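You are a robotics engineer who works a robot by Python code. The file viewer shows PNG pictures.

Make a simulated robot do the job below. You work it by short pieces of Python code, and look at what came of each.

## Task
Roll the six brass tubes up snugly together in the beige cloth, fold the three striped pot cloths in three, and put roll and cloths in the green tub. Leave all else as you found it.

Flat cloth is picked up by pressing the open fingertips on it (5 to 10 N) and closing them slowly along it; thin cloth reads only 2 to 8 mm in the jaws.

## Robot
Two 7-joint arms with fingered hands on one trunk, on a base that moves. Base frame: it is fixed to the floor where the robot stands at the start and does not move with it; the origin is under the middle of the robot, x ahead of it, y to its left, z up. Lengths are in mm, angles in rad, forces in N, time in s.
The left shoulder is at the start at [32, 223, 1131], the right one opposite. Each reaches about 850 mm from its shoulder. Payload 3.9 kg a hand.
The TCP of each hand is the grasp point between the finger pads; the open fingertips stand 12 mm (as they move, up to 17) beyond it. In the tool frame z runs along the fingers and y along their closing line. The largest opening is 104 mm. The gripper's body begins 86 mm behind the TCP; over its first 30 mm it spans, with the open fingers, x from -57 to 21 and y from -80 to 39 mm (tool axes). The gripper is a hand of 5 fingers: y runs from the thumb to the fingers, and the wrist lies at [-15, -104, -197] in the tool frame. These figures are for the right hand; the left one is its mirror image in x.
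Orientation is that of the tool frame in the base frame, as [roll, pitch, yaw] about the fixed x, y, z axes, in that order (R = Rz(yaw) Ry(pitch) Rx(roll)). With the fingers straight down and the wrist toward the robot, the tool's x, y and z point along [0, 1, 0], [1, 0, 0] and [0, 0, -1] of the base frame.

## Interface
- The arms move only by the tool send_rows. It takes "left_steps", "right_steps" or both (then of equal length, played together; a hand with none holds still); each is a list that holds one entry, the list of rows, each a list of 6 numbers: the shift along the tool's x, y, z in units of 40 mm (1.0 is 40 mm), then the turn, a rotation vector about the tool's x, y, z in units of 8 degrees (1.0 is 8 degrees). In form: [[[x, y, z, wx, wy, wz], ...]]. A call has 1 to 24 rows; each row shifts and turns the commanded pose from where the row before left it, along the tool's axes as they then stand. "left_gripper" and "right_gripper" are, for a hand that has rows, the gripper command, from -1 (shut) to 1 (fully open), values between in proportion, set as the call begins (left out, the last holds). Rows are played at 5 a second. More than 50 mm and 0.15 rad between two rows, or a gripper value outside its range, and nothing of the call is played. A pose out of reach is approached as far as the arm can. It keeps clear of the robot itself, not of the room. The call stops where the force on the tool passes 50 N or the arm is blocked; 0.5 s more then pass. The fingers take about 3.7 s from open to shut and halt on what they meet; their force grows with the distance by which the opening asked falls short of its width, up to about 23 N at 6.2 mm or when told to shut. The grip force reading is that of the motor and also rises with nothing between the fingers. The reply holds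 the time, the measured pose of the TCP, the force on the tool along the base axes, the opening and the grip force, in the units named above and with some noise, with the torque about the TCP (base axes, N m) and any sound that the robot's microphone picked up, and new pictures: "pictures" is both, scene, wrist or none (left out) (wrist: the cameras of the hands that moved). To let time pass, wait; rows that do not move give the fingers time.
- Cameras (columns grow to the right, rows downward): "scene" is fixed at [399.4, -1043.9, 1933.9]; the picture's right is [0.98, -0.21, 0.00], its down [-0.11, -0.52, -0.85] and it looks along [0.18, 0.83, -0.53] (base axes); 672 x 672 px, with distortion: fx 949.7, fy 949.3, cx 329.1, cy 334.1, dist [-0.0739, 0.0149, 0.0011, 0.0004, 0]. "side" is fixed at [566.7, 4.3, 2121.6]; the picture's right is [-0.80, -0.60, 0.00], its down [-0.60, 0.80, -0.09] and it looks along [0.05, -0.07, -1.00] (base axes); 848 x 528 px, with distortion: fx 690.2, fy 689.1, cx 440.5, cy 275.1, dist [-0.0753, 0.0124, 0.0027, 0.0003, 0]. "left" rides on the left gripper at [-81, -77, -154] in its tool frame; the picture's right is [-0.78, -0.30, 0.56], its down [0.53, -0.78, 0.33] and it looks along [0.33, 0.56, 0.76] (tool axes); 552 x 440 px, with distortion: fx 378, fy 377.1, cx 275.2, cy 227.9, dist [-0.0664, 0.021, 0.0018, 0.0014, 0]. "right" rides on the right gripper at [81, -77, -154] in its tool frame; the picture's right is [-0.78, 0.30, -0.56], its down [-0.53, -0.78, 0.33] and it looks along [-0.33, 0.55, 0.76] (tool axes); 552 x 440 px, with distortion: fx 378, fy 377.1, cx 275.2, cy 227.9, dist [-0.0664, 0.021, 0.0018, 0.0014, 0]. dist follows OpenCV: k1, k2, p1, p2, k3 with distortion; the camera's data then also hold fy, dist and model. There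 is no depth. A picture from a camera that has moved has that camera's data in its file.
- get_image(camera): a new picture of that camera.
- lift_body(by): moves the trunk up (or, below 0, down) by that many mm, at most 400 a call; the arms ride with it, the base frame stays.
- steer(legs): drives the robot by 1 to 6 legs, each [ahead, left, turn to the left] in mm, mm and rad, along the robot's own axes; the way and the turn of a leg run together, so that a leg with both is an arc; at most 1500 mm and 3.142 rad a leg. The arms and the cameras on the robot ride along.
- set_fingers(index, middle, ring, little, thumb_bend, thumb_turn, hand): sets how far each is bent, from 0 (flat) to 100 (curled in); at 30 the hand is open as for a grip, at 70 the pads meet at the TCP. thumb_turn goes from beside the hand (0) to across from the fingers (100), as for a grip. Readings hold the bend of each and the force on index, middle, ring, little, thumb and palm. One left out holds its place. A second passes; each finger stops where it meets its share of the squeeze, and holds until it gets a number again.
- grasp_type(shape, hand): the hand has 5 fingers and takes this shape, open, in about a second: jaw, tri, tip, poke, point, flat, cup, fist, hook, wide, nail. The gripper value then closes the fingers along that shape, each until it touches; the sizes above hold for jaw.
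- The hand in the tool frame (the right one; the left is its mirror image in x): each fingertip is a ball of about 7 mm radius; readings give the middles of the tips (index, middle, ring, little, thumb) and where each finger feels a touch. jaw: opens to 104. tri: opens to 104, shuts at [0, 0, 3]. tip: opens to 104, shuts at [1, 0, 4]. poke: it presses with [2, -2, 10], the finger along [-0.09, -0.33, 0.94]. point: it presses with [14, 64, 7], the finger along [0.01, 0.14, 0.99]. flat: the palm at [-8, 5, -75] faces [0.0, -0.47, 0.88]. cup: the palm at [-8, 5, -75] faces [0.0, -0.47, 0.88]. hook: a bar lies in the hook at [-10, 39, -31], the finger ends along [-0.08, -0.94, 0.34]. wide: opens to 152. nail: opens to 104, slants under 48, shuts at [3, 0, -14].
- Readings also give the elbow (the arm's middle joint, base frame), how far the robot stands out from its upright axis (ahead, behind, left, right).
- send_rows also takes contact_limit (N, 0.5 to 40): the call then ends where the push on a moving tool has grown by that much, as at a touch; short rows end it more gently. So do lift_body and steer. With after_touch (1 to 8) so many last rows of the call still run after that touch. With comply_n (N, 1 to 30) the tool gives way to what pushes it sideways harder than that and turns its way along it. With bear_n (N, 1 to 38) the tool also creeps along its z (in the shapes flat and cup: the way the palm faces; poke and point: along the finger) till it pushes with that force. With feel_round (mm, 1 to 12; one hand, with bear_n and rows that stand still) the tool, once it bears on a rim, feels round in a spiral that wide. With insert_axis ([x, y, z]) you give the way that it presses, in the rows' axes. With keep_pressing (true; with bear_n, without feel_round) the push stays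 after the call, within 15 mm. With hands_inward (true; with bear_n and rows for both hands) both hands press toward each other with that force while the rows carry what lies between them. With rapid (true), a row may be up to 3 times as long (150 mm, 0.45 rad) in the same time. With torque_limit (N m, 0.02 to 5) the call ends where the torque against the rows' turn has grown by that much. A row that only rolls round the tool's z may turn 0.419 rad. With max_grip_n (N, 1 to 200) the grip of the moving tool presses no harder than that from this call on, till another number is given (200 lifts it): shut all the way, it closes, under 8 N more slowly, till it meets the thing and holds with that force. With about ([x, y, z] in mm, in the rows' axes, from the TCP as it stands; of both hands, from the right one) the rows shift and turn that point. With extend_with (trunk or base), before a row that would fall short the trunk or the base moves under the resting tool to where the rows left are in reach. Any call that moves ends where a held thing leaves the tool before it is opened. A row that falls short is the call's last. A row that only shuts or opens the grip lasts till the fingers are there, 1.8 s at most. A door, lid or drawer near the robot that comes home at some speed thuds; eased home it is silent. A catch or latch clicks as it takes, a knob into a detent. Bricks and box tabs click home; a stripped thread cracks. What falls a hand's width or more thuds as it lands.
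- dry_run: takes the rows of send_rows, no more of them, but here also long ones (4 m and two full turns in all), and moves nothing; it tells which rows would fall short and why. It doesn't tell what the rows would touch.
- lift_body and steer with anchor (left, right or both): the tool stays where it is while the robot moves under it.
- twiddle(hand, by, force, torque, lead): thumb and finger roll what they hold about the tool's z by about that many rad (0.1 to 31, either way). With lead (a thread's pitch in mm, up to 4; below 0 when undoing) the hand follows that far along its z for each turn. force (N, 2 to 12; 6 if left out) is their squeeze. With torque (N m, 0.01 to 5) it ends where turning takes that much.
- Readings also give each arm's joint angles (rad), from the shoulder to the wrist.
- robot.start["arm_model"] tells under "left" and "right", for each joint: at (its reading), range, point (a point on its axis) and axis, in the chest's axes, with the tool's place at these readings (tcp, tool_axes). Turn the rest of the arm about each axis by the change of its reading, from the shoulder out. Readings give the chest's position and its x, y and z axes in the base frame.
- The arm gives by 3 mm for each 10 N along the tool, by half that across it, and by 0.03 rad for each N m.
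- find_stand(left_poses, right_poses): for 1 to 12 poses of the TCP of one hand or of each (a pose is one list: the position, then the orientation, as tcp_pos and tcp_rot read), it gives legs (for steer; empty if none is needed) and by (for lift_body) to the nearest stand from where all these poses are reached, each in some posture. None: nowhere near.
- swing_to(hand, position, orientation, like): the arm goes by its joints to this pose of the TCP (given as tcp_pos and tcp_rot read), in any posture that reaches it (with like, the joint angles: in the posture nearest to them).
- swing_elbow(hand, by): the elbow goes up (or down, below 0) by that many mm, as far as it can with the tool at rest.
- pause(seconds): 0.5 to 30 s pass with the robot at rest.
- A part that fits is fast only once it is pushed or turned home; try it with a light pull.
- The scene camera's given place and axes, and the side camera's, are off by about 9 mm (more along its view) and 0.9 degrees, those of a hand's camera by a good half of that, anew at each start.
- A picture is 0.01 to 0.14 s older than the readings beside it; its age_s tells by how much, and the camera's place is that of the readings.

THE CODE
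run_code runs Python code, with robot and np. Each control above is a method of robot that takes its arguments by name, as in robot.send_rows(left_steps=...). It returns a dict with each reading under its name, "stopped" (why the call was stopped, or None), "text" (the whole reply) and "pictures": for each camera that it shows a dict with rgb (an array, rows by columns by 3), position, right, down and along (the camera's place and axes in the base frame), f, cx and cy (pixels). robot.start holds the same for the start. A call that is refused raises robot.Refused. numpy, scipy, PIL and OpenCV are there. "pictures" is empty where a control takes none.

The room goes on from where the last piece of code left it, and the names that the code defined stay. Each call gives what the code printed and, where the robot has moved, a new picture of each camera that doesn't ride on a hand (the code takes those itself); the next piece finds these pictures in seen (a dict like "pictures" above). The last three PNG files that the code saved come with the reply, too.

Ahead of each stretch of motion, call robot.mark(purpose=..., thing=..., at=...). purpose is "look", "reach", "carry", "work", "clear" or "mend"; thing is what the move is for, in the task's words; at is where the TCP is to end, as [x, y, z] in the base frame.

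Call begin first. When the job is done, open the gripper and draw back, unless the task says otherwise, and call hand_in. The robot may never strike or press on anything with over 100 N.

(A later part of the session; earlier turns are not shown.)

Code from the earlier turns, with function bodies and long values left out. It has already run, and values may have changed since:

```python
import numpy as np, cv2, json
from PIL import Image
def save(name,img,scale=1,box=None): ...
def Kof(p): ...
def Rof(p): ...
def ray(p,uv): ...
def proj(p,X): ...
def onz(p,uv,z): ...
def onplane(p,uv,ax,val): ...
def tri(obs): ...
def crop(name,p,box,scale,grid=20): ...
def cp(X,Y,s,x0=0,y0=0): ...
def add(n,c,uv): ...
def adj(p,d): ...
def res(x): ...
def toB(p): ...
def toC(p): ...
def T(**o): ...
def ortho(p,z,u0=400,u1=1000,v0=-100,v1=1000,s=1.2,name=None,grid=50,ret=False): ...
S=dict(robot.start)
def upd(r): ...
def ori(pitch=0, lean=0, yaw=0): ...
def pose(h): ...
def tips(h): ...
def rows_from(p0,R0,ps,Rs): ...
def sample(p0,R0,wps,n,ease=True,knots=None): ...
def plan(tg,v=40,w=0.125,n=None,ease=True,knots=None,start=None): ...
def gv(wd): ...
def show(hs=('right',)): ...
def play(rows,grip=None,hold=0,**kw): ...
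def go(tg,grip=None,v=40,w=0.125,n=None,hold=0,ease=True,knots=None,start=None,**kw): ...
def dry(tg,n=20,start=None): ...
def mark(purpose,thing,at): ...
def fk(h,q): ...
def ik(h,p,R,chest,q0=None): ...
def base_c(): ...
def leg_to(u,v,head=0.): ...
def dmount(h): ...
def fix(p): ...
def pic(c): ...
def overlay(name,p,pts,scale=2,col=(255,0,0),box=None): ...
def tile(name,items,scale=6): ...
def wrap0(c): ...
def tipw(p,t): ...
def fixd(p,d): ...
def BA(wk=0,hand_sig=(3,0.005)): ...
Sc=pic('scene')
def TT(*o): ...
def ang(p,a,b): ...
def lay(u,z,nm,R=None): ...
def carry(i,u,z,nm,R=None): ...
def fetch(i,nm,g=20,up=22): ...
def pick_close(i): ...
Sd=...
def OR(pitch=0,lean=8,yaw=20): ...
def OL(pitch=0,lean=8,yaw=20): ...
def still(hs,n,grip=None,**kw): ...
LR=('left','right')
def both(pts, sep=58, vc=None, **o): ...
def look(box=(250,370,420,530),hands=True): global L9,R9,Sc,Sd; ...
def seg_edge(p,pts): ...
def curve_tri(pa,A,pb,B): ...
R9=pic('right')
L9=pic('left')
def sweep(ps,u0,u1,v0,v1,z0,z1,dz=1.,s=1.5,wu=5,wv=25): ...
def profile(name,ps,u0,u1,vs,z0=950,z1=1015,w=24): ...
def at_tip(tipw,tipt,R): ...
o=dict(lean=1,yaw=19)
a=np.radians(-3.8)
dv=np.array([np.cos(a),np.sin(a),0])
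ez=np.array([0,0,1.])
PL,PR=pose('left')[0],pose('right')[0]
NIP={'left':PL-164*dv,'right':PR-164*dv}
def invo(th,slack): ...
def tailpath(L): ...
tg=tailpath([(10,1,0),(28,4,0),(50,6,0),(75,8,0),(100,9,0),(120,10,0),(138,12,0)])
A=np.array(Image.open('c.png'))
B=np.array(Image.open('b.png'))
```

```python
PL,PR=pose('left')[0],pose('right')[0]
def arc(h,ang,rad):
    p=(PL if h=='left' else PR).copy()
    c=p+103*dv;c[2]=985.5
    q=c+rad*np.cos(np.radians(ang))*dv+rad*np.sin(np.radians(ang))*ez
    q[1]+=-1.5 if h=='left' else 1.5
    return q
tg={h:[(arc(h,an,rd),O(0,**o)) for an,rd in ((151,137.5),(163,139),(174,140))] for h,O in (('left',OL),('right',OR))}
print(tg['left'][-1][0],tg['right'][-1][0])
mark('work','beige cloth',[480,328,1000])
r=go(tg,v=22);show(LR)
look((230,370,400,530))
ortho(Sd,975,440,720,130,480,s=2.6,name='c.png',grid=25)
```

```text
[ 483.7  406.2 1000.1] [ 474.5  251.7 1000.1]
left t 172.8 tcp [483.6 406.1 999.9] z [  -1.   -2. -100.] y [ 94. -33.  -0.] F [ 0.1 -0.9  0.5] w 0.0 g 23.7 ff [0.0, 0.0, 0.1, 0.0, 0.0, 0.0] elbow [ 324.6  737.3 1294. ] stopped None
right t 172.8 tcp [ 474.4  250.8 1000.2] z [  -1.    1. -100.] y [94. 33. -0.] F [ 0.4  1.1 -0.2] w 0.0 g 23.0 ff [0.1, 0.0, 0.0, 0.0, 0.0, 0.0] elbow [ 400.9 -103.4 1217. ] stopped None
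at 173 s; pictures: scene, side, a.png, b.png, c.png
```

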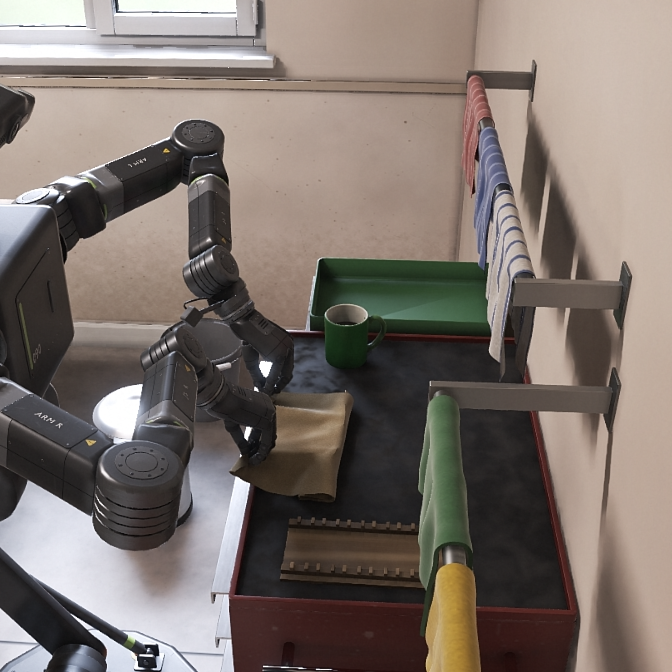

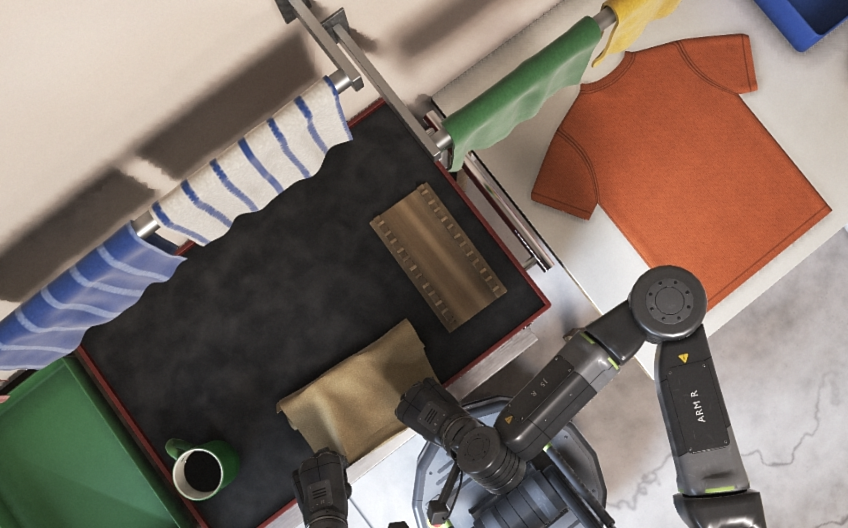

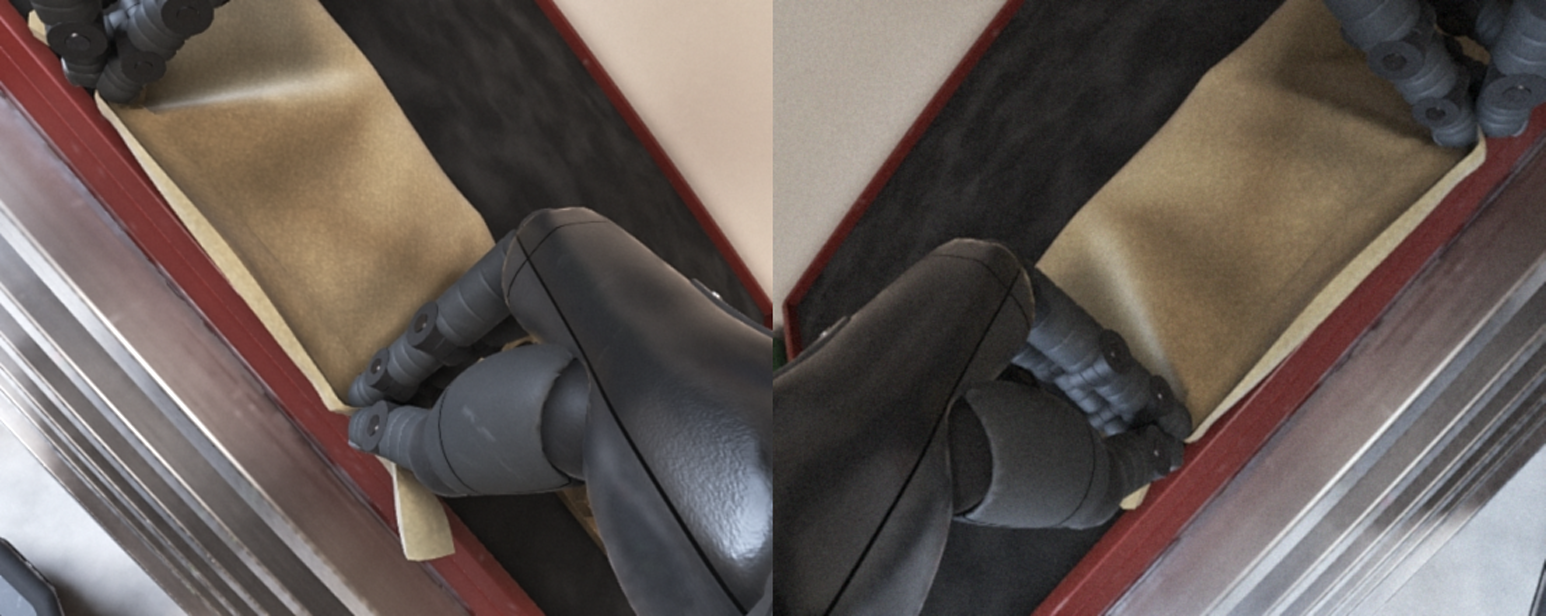

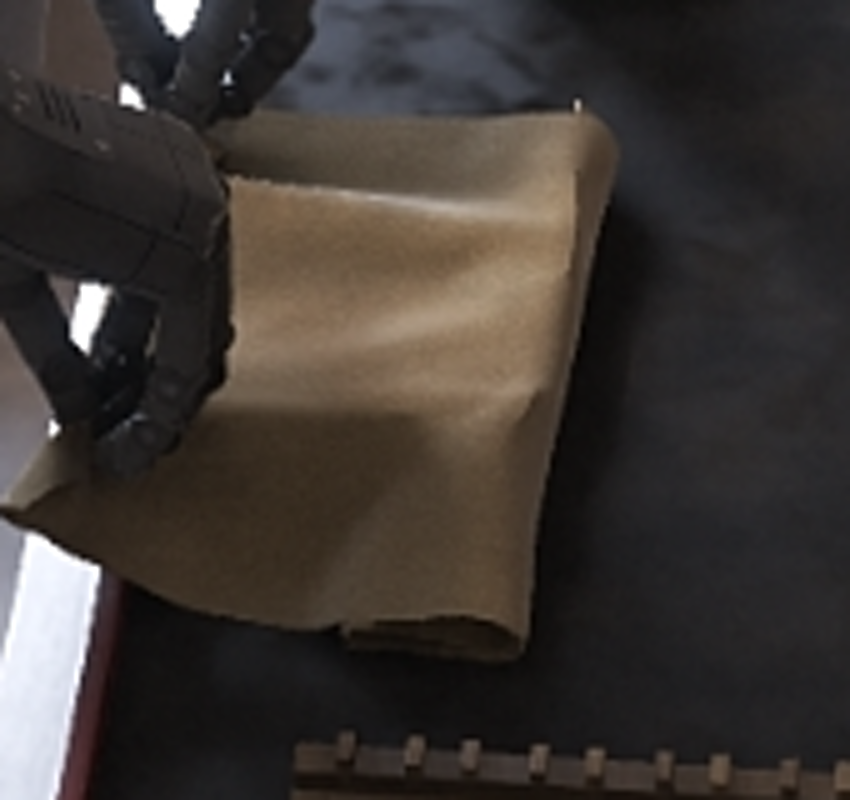

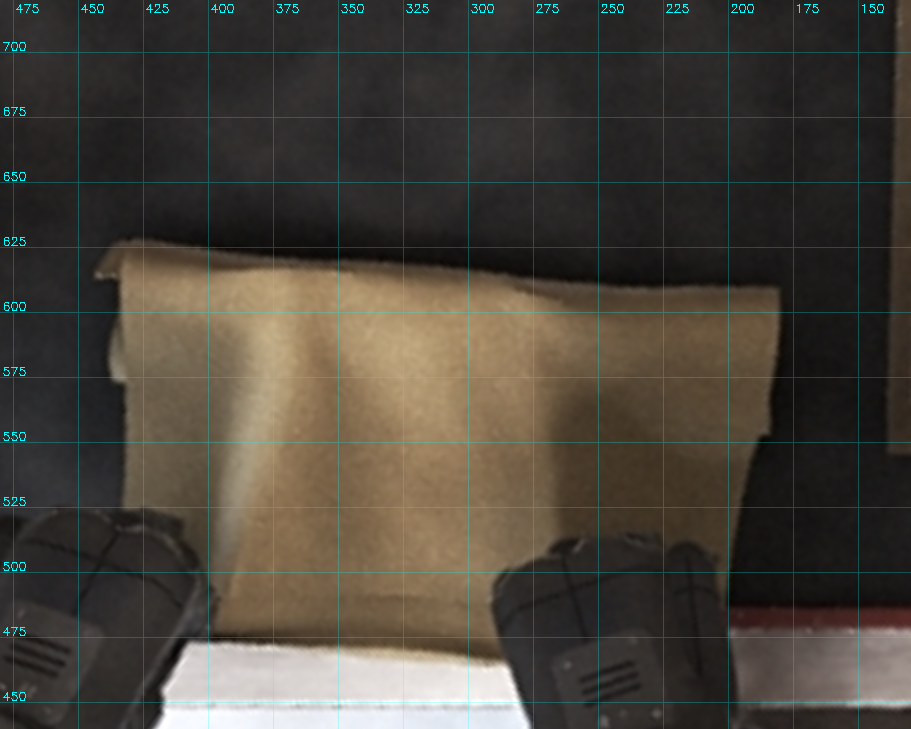

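```python
am=robot.start['arm_model']['left'];print(am.keys())
print([ (np.round(j['range'],2)) for j in am['joints']] if 'joints' in am else am)
print(np.round(S['left_joint angles'],2), toC(S['chest position']), S['stands out'])
def flatpose(u,v,z,a,yaw=-4,pitch=28,h='left'):
    R=ori(pitch,0,yaw);t=np.array([8 if h=='left' else -8,5+0.883*a,-75+0.469*a])
    return np.array([u,v,z])-R@t,R
for yaw in (-4,-20):
    tg={'left':[([490,400,1040],OL(10,**o)),flatpose(595,320,1020,95,yaw),flatpose(595,320,1000,95,yaw),flatpose(895,300,1000,95,yaw)],'right':[([470,200,1050],OR(0,**o)),([470,120,1090],OR(0,**o)),([470,120,1090],OR(0,**o)),([470,120,1090],OR(0,**o))]}
    dry(tg,n=24)
```

```text
dict_keys(['at', 'range', 'point', 'axis', 'slides', 'tcp', 'tool_axes'])
{'at': [2.87683, 0.07435, -1.70292, 0.57125, 1.97606, -2.01062, 0.54873], 'range': [[-1.15192, 2.96706], [-0.40143, 2.56563], [-2.56563, 2.56563], [0.03491, 2.51327], [-2.86234, 2.86234], [-2.00713, 2.00713], [-3.00197, 3.00197]], 'point': [[39.7, 154.3, 0.5], [39.7, 223.9, 0.4], [65.3, 231.2, 95.0], [128.0, 228.6, 316.5], [157.3, 200.4, 406.6], [218.6, 103.5, 577.2], [254.9, 103.4, 535.9]], 'axis': [[-0.0001, -1.0, 0.0007], [-0.9652, 0.0002, 0.2615], [-0.2608, -0.0749, -0.9625], [0.9543, 0.1311, -0.2687], [-0.2984, 0.4714, -0.8299], [-0.3927, -0.8531, -0.3434], [-0.66, 0.0014, 0.7513]], 'slides': [False, False, False, False, False, False, False], 'tcp': [337.6, 88.2, 388.4], 'tool_axes': [[0.001, 1.0, -0.0009], [0.9972, -0.0009, 0.075], [0.075, -0.001, -0.9972]]}
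[ 1.8  0.9 -2.   2.3  0.8 -1.   1.4] [  72.1  269.8 1259. ] [430.0, 320.0, 540.0, 440.0]
every row is in reach
left fingertips at the last pose, as now bent (base frame): [[882.0, 55.0, 929.0], [887.0, 72.0, 930.0], [891.0, 89.0, 932.0], [892.0, 105.0, 944.0], [879.0, 65.0, 927.0]]
right fingertips at the last pose, as now bent (base frame): [[490.0, -5.0, 1085.0], [487.0, -20.0, 1085.0], [486.0, -39.0, 1090.0], [489.0, -54.0, 1101.0], [479.0, -10.0, 1086.0]]
every row is in reach
left fingertips at the last pose, as now bent (base frame): [[886.0, 72.0, 929.0], [895.0, 86.0, 930.0], [904.0, 102.0, 933.0], [909.0, 117.0, 944.0], [886.0, 82.0, 928.0]]
right fingertips at the last pose, as now bent (base frame): [[490.0, -5.0, 1085.0], [487.0, -20.0, 1085.0], [486.0, -39.0, 1090.0], [489.0, -54.0, 1101.0], [479.0, -10.0, 1086.0]]
at 173 s; pictures: scene, side
```

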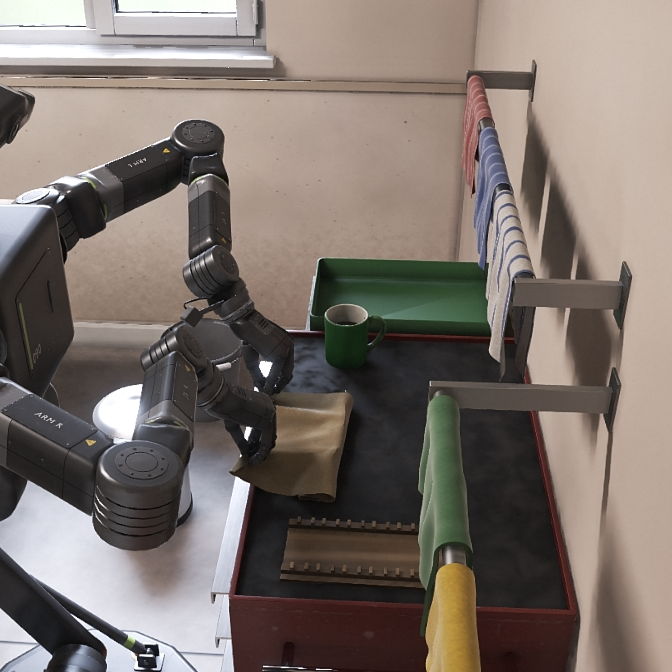

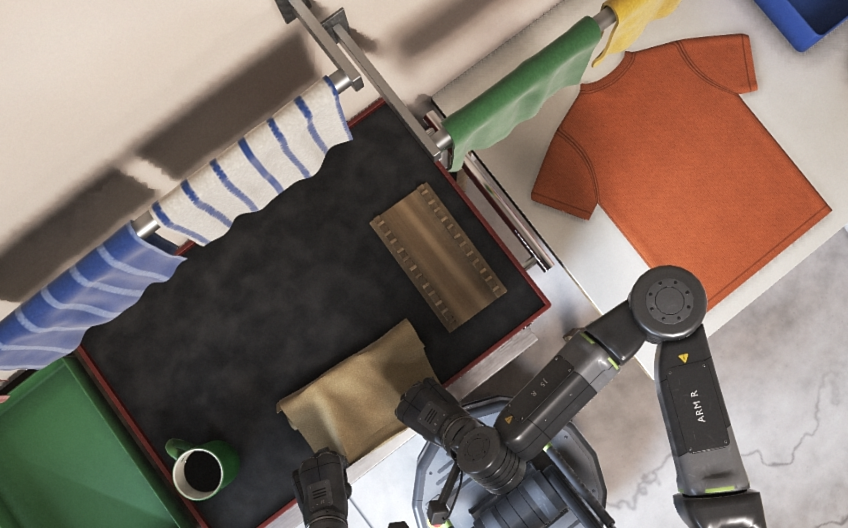

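```python
mark('clear','beige cloth',[500,130,1065])
r=still(LR,3,{'left':104,'right':45})
tg={'left':[([482,405,1022],OL(2,**o)),([495,385,1048],ori(14,0,-12))],'right':[([472,248,1025],OR(0,**o)),([490,140,1065],ori(8,0,40))]}
r=go(tg,v=35);show(LR)
r=upd(robot.grasp_type(shape='flat',hand='left'));show(['left'])
p,R=pose('left');print(((tips('left')-p)@R).round(1));print(S['left_bend'])
look((230,370,400,530))
```

```text
left t 177.2 tcp [ 494.6  385.4 1047.6] z [ 24.  -5. -97.] y [ 95. -20.  25.] F [-0.4  0.4  0.1] w 95.8 g 0.0 ff [0.0, 0.0, 0.1, 0.1, 0.0, 0.1] elbow [ 340.3  722.  1296. ] stopped None
right t 177.2 tcp [ 489.2  139.6 1064.8] z [ 11.   9. -99.] y [76. 63. 14.] F [ 0.1  0.2 -0.1] w 44.5 g 0.1 ff [0.0, 0.1, 0.1, 0.0, 0.0, 0.1] elbow [ 281.  -234.7 1256. ] stopped None
left t 178.2 tcp [ 495.2  385.7 1047.1] z [ 24.  -5. -97.] y [ 95. -20.  25.] F [0.  0.2 0.4] w 0.0 g 0.0 ff [0.1, 0.0, 0.1, 0.0, 0.0, 0.0] elbow [ 340.  723. 1296.] stopped None
[[-11.5  94.6 -21.8]
 [ 10.2 103.5 -16.5]
 [ 32.4  90.7 -17.2]
 [ 52.8  72.4 -32.6]
 [-47.9  50.7 -44.9]]
[0.0, 2.0, 6.0, 5.0, 33.0, 15.0]
at 178 s; pictures: scene, side, a.png, b.png
```

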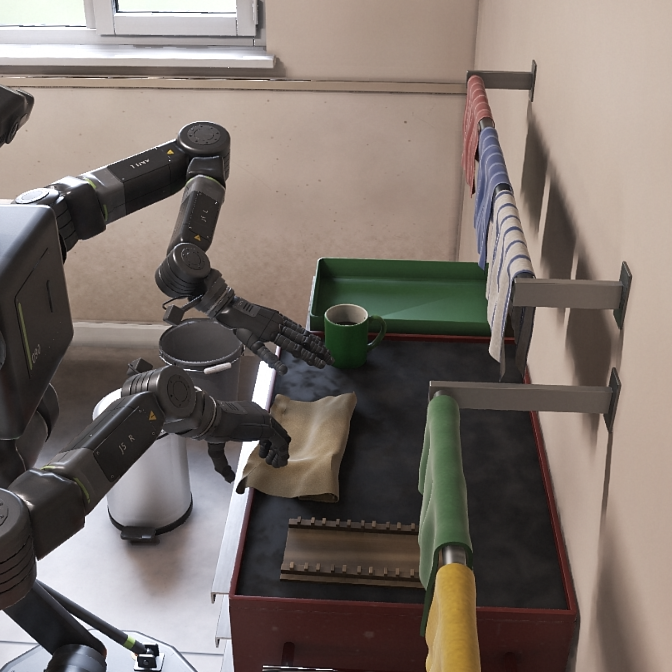

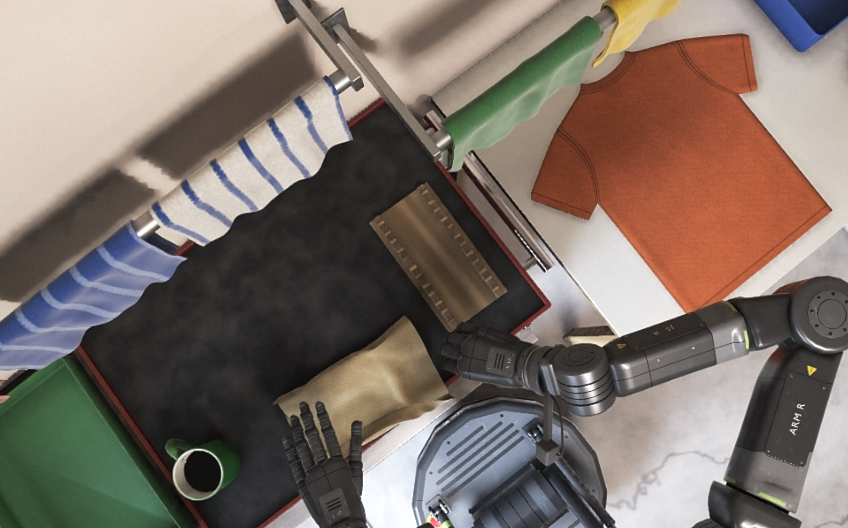

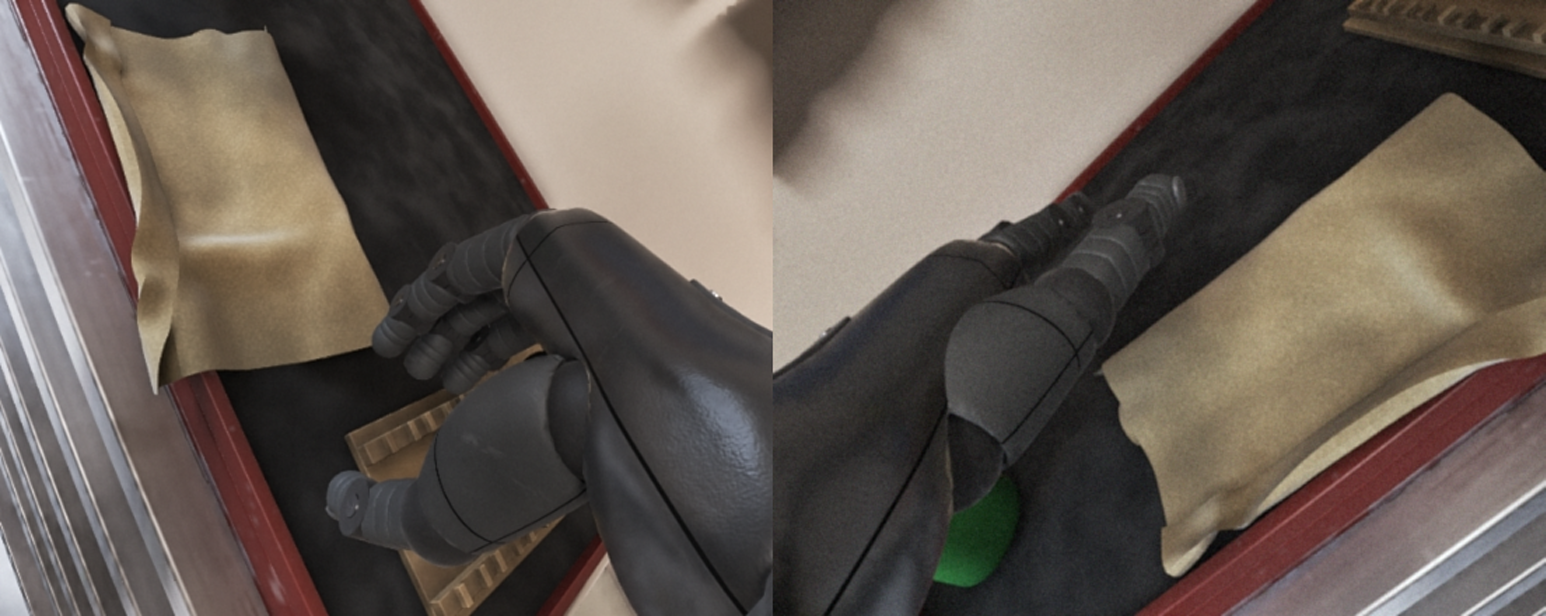

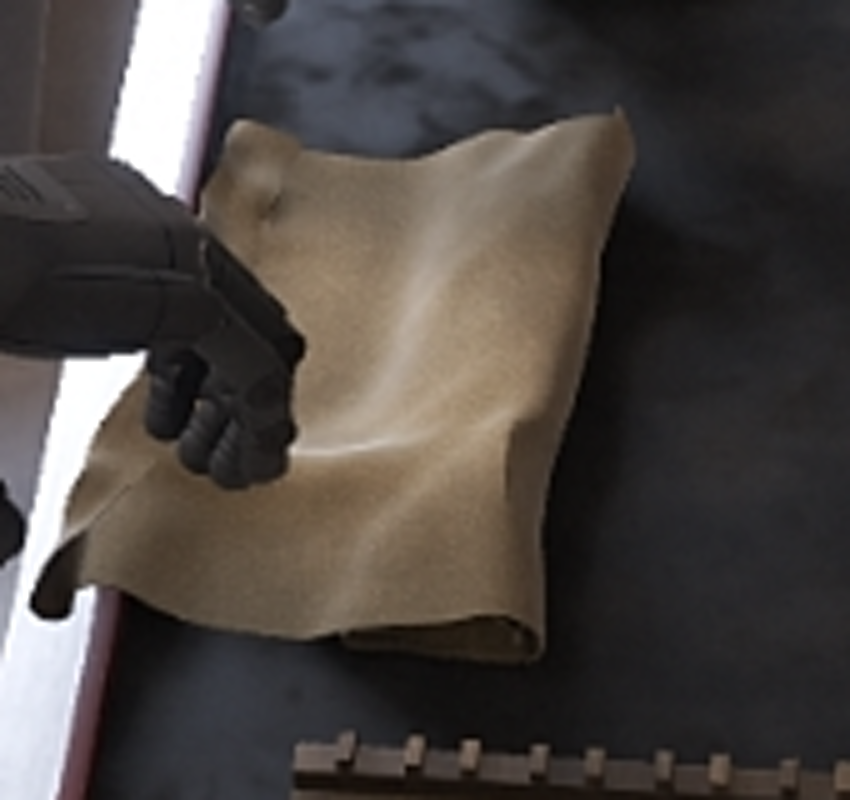

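```python
ortho(Sd,978,440,720,130,480,s=2.6,name='a.png',grid=25)
ortho(Sc,978,440,720,130,480,s=2.6,name='b.png',grid=25)
A=np.array(Image.open('a.png'));B=np.array(Image.open('b.png'))
Image.fromarray(np.vstack([A,B])).save('a.png')
print(toC(R9['position']),toC(L9['position']),toC(Sd['position']),toC(Sc['position']))
profile('b.png',[R9,Sd],480,660,[260,300,340])
profile('c.png',[R9,L9],480,660,[260,300,340])
```

```text
[ 358.2  137.8 1207.5] [ 367.5  323.2 1181.4] [ 545.3  155.7 2116.7] [ 663.8 -889.4 1926.7]
at 178 s; pictures: a.png, b.png, c.png
```

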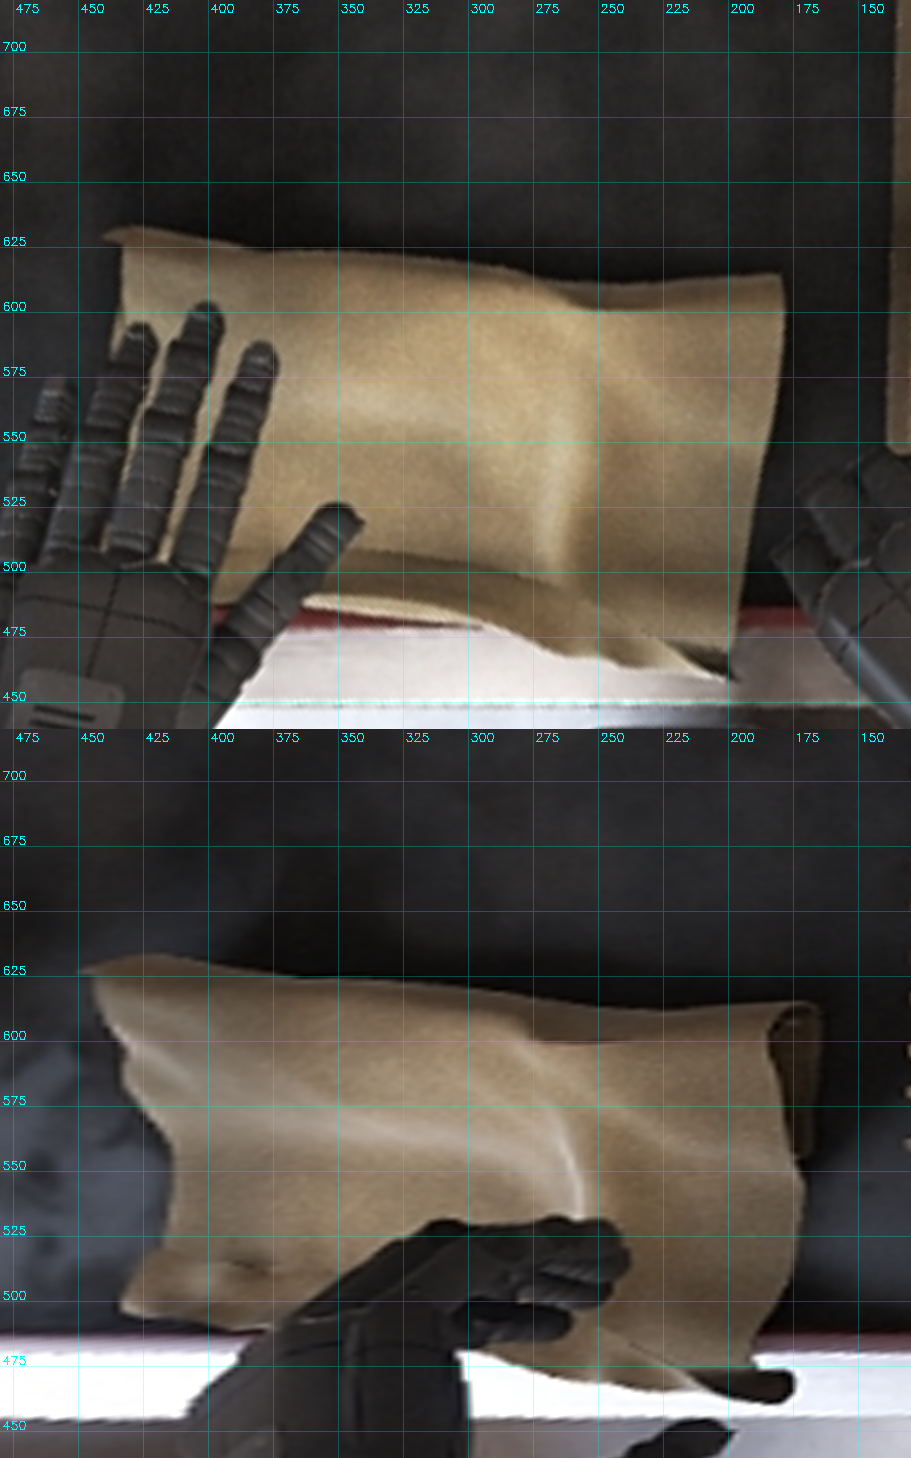

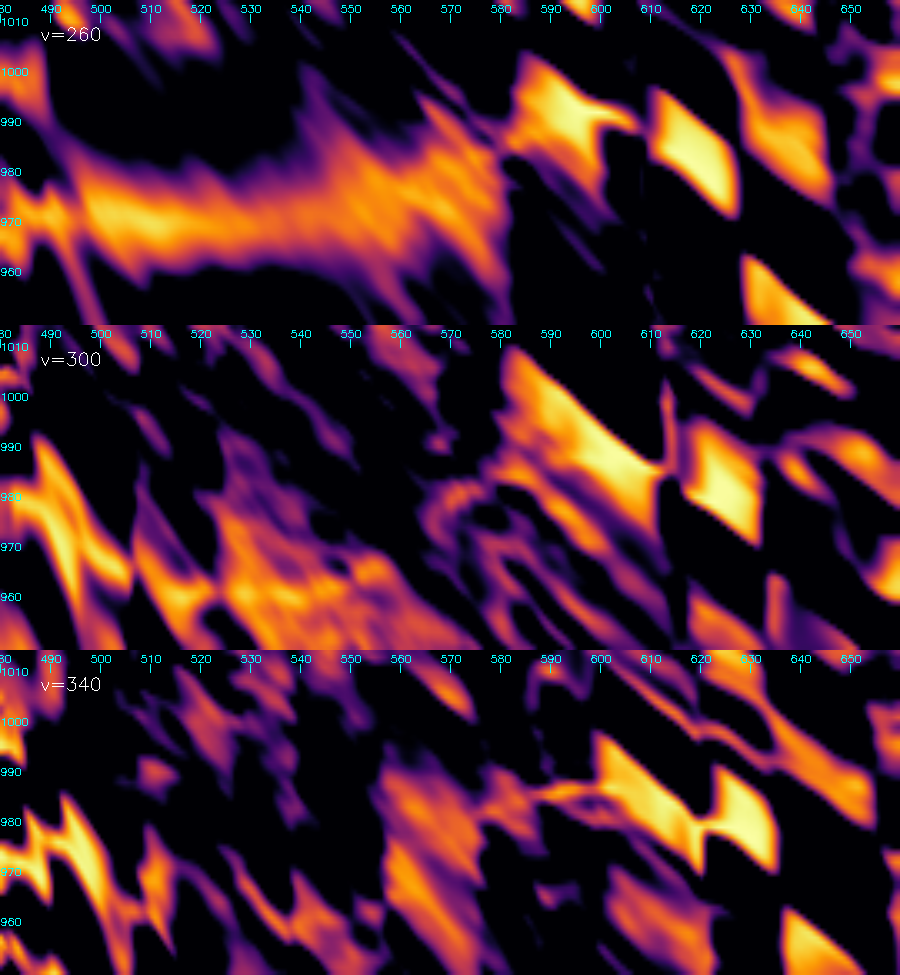

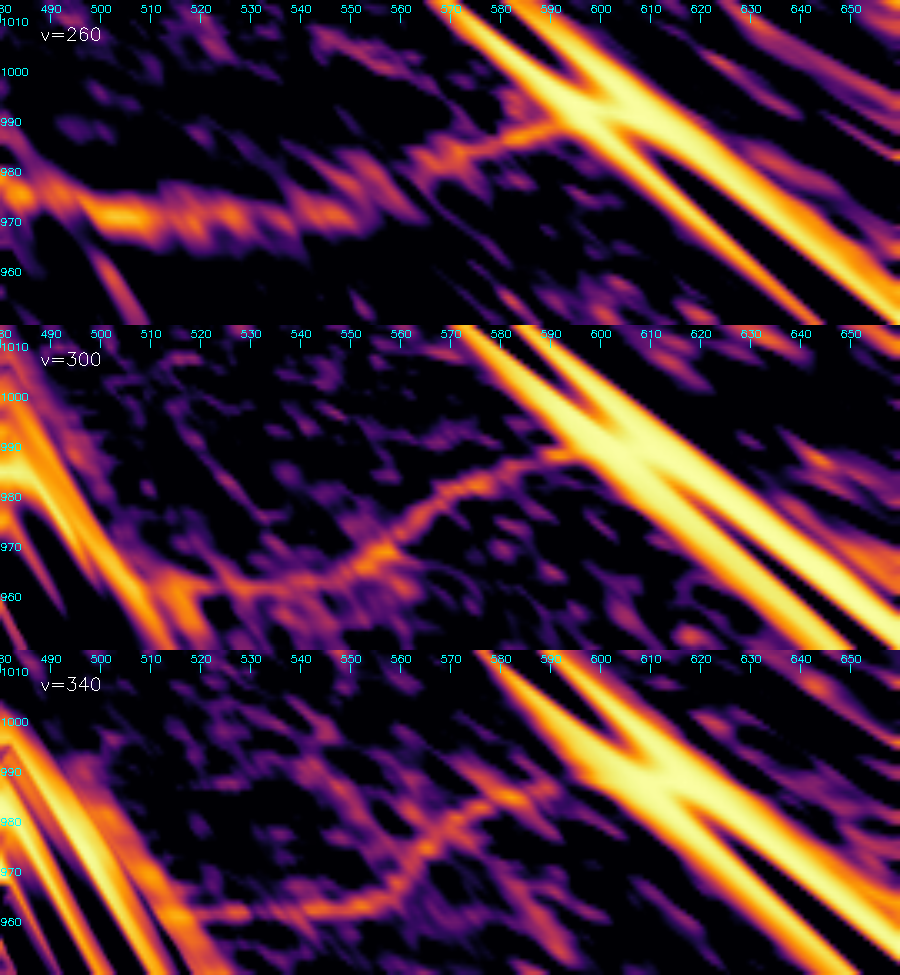

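```python
Rf=ori(27,0,-4)
tipm=np.array([10.4,92.6,-19.5])  # between index and ring tips
P1=at_tip([603,312,1003],tipm,Rf);print(P1)
mark('reach','beige cloth',P1-[0,0,8])
r=go({'left':[(P1+[-8,12,35],Rf),(P1,Rf)]},v=35);show(['left'])
r=still(['left'],5,bear_n=3);show(['left']);print(tips('left'),S['left_bend'],S.get('left_mean force'))
look((230,370,400,530))
```

```text
[528.8 306.8 943.6]
left t 179.7 tcp [528.2 306.6 943.4] z [ 46.  -3. -89.] y [89. -6. 46.] F [0.  0.3 0.4] w 0.0 g 0.0 ff [0.0, 0.1, 0.0, 0.1, 0.0, 0.0] elbow [ 411.   603.7 1195. ] stopped None
left t 181.1 tcp [528.3 306.6 937.7] z [ 46.  -3. -89.] y [89. -6. 46.] F [0.  0.2 0.4] w 0.0 g 0.1 ff [0.0, 0.0, 0.0, 0.0, 0.0, 0.0] elbow [ 410.   603.5 1191. ] stopped None
[[ 602.1  290.2  999.5]
 [ 614.7  311.5 1002.9]
 [ 605.5  332.8 1003.2]
 [ 582.1  356.8 1001.1]
 [ 554.8  263.5 1005.4]] [1.0, 0.0, 0.0, 2.0, 32.0, 0.0] [0.03, 0.17, 0.37]
at 181 s; pictures: scene, side, a.png, b.png
```

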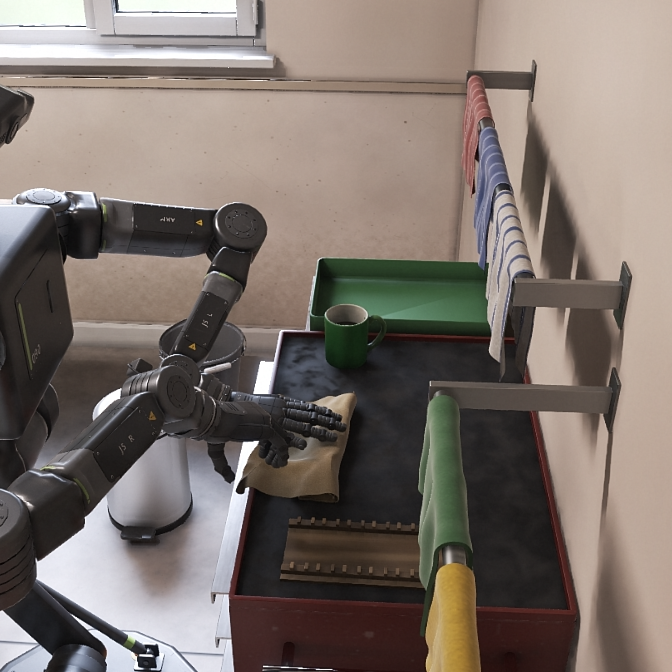

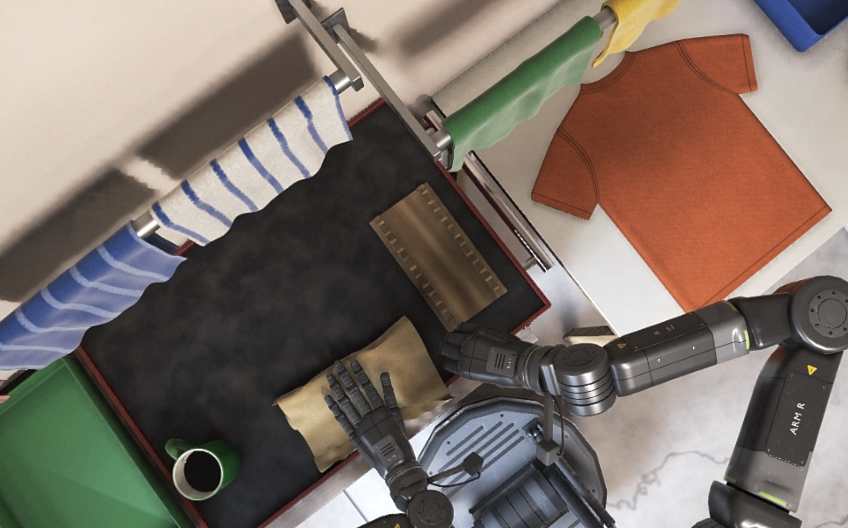

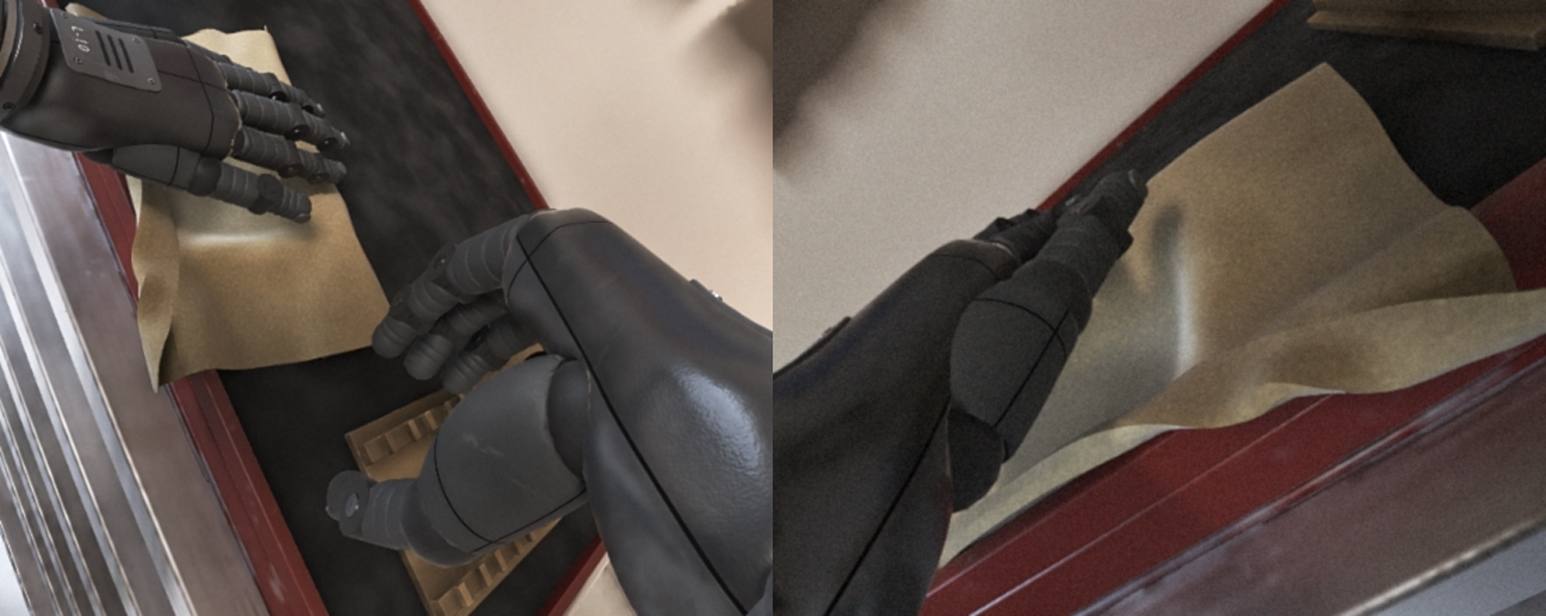

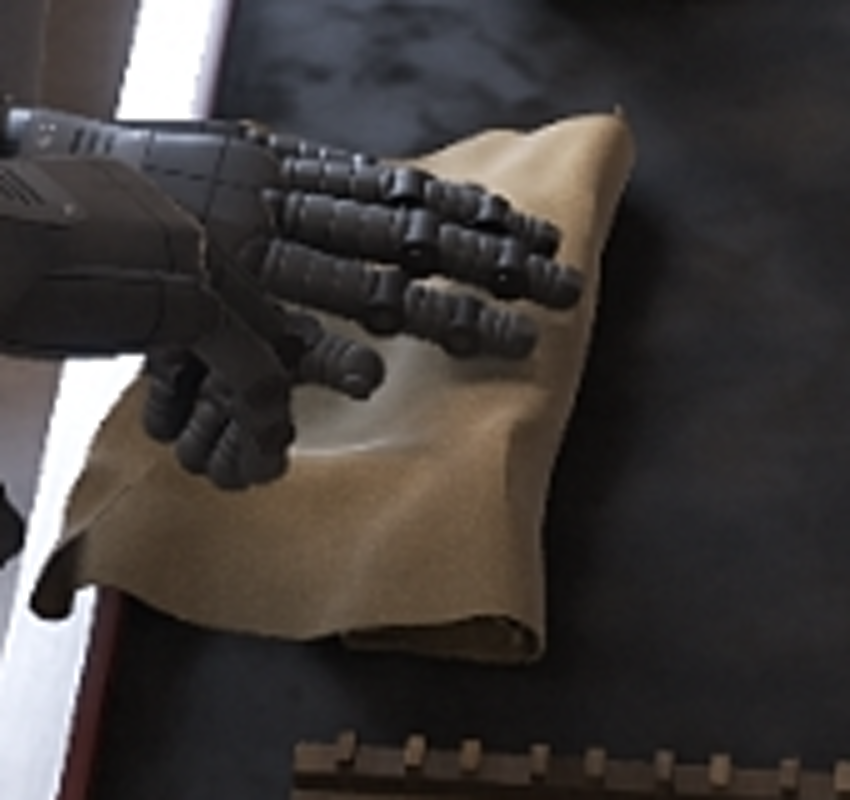

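```python
p,R=pose('left')
mark('work','beige cloth',p+70*dv)
r=go({'left':[(p-[0,0,5],Rf)]},n=1,hold=6,bear_n=3);show(['left']);print(tips('left'),S['left_bend'],S.get('left_mean force'))
look((230,370,400,530))
```

```text
left t 183.0 tcp [528.7 306.5 927.2] z [ 45.  -3. -89.] y [89. -6. 45.] F [ 0.3 -0.   1.4] w 0.0 g 0.0 ff [0.1, 0.0, 0.0, 0.0, 0.0, 0.0] elbow [ 407.8  603.9 1184. ] stopped None
[[602.  290.3 990.9]
 [615.6 311.9 991.7]
 [606.4 333.2 991.8]
 [583.3 356.9 990.7]
 [555.7 263.9 995.1]] [0.0, 0.0, 0.0, 2.0, 32.0, 0.0] [0.09, 0.12, 0.7]
at 183 s; pictures: scene, side, a.png, b.png
```

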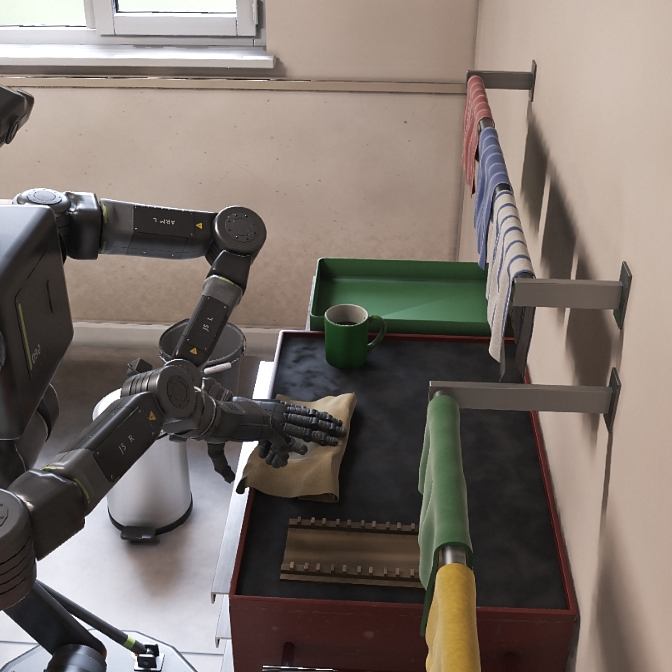

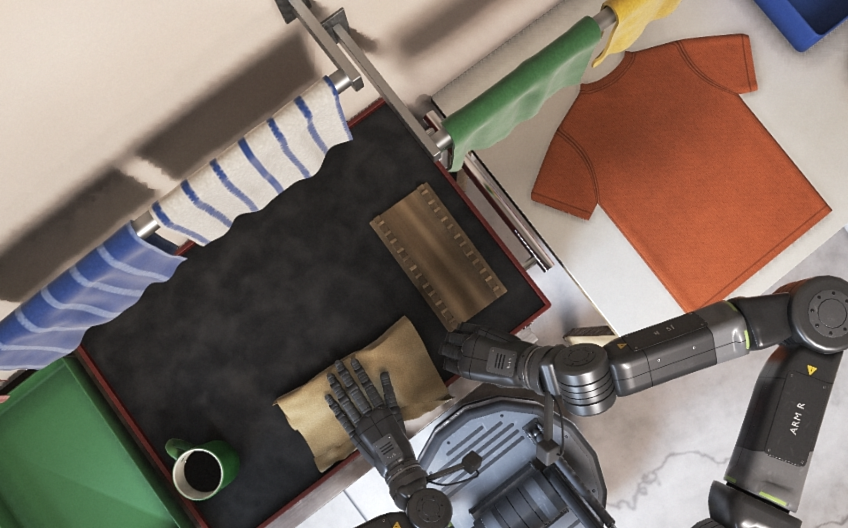

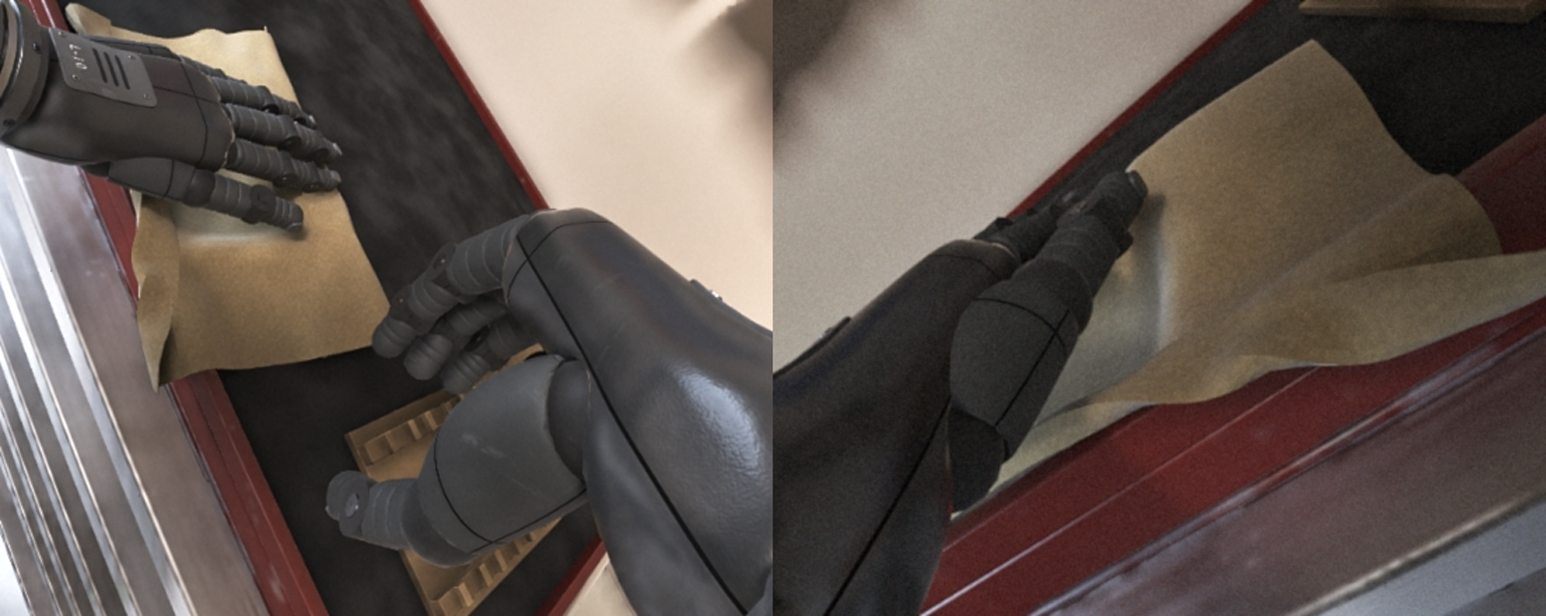

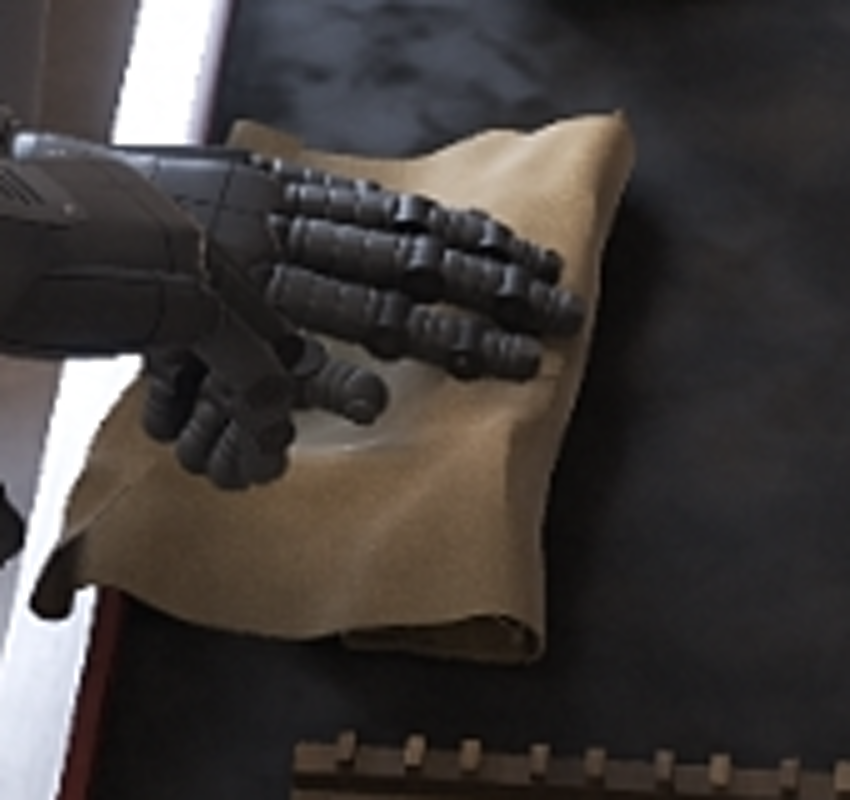

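```python
p,R=pose('left')
r=go({'left':[(p+60*dv,Rf)]},n=10,bear_n=3);show(['left']);print(tips('left'),S['left_bend'])
look((230,370,400,530))
ortho(Sd,978,440,720,130,480,s=2.6,name='c.png',grid=25)
```

```text
left t 185.3 tcp [587.5 302.  923.5] z [ 45.  -3. -89.] y [89. -6. 45.] F [-0.7  0.4  2.7] w 0.0 g 0.1 ff [0.0, 0.0, 0.0, 0.0, 0.0, 0.0] elbow [ 409.3  602.2 1188. ] stopped None
[[660.9 284.6 988. ]
 [674.1 307.5 988.3]
 [664.9 328.8 988.4]
 [641.1 353.7 989.4]
 [614.2 259.5 991.5]] [0.0, 0.0, 0.0, 1.0, 70.0, 0.0]
at 186 s; pictures: scene, side, a.png, b.png, c.png
```

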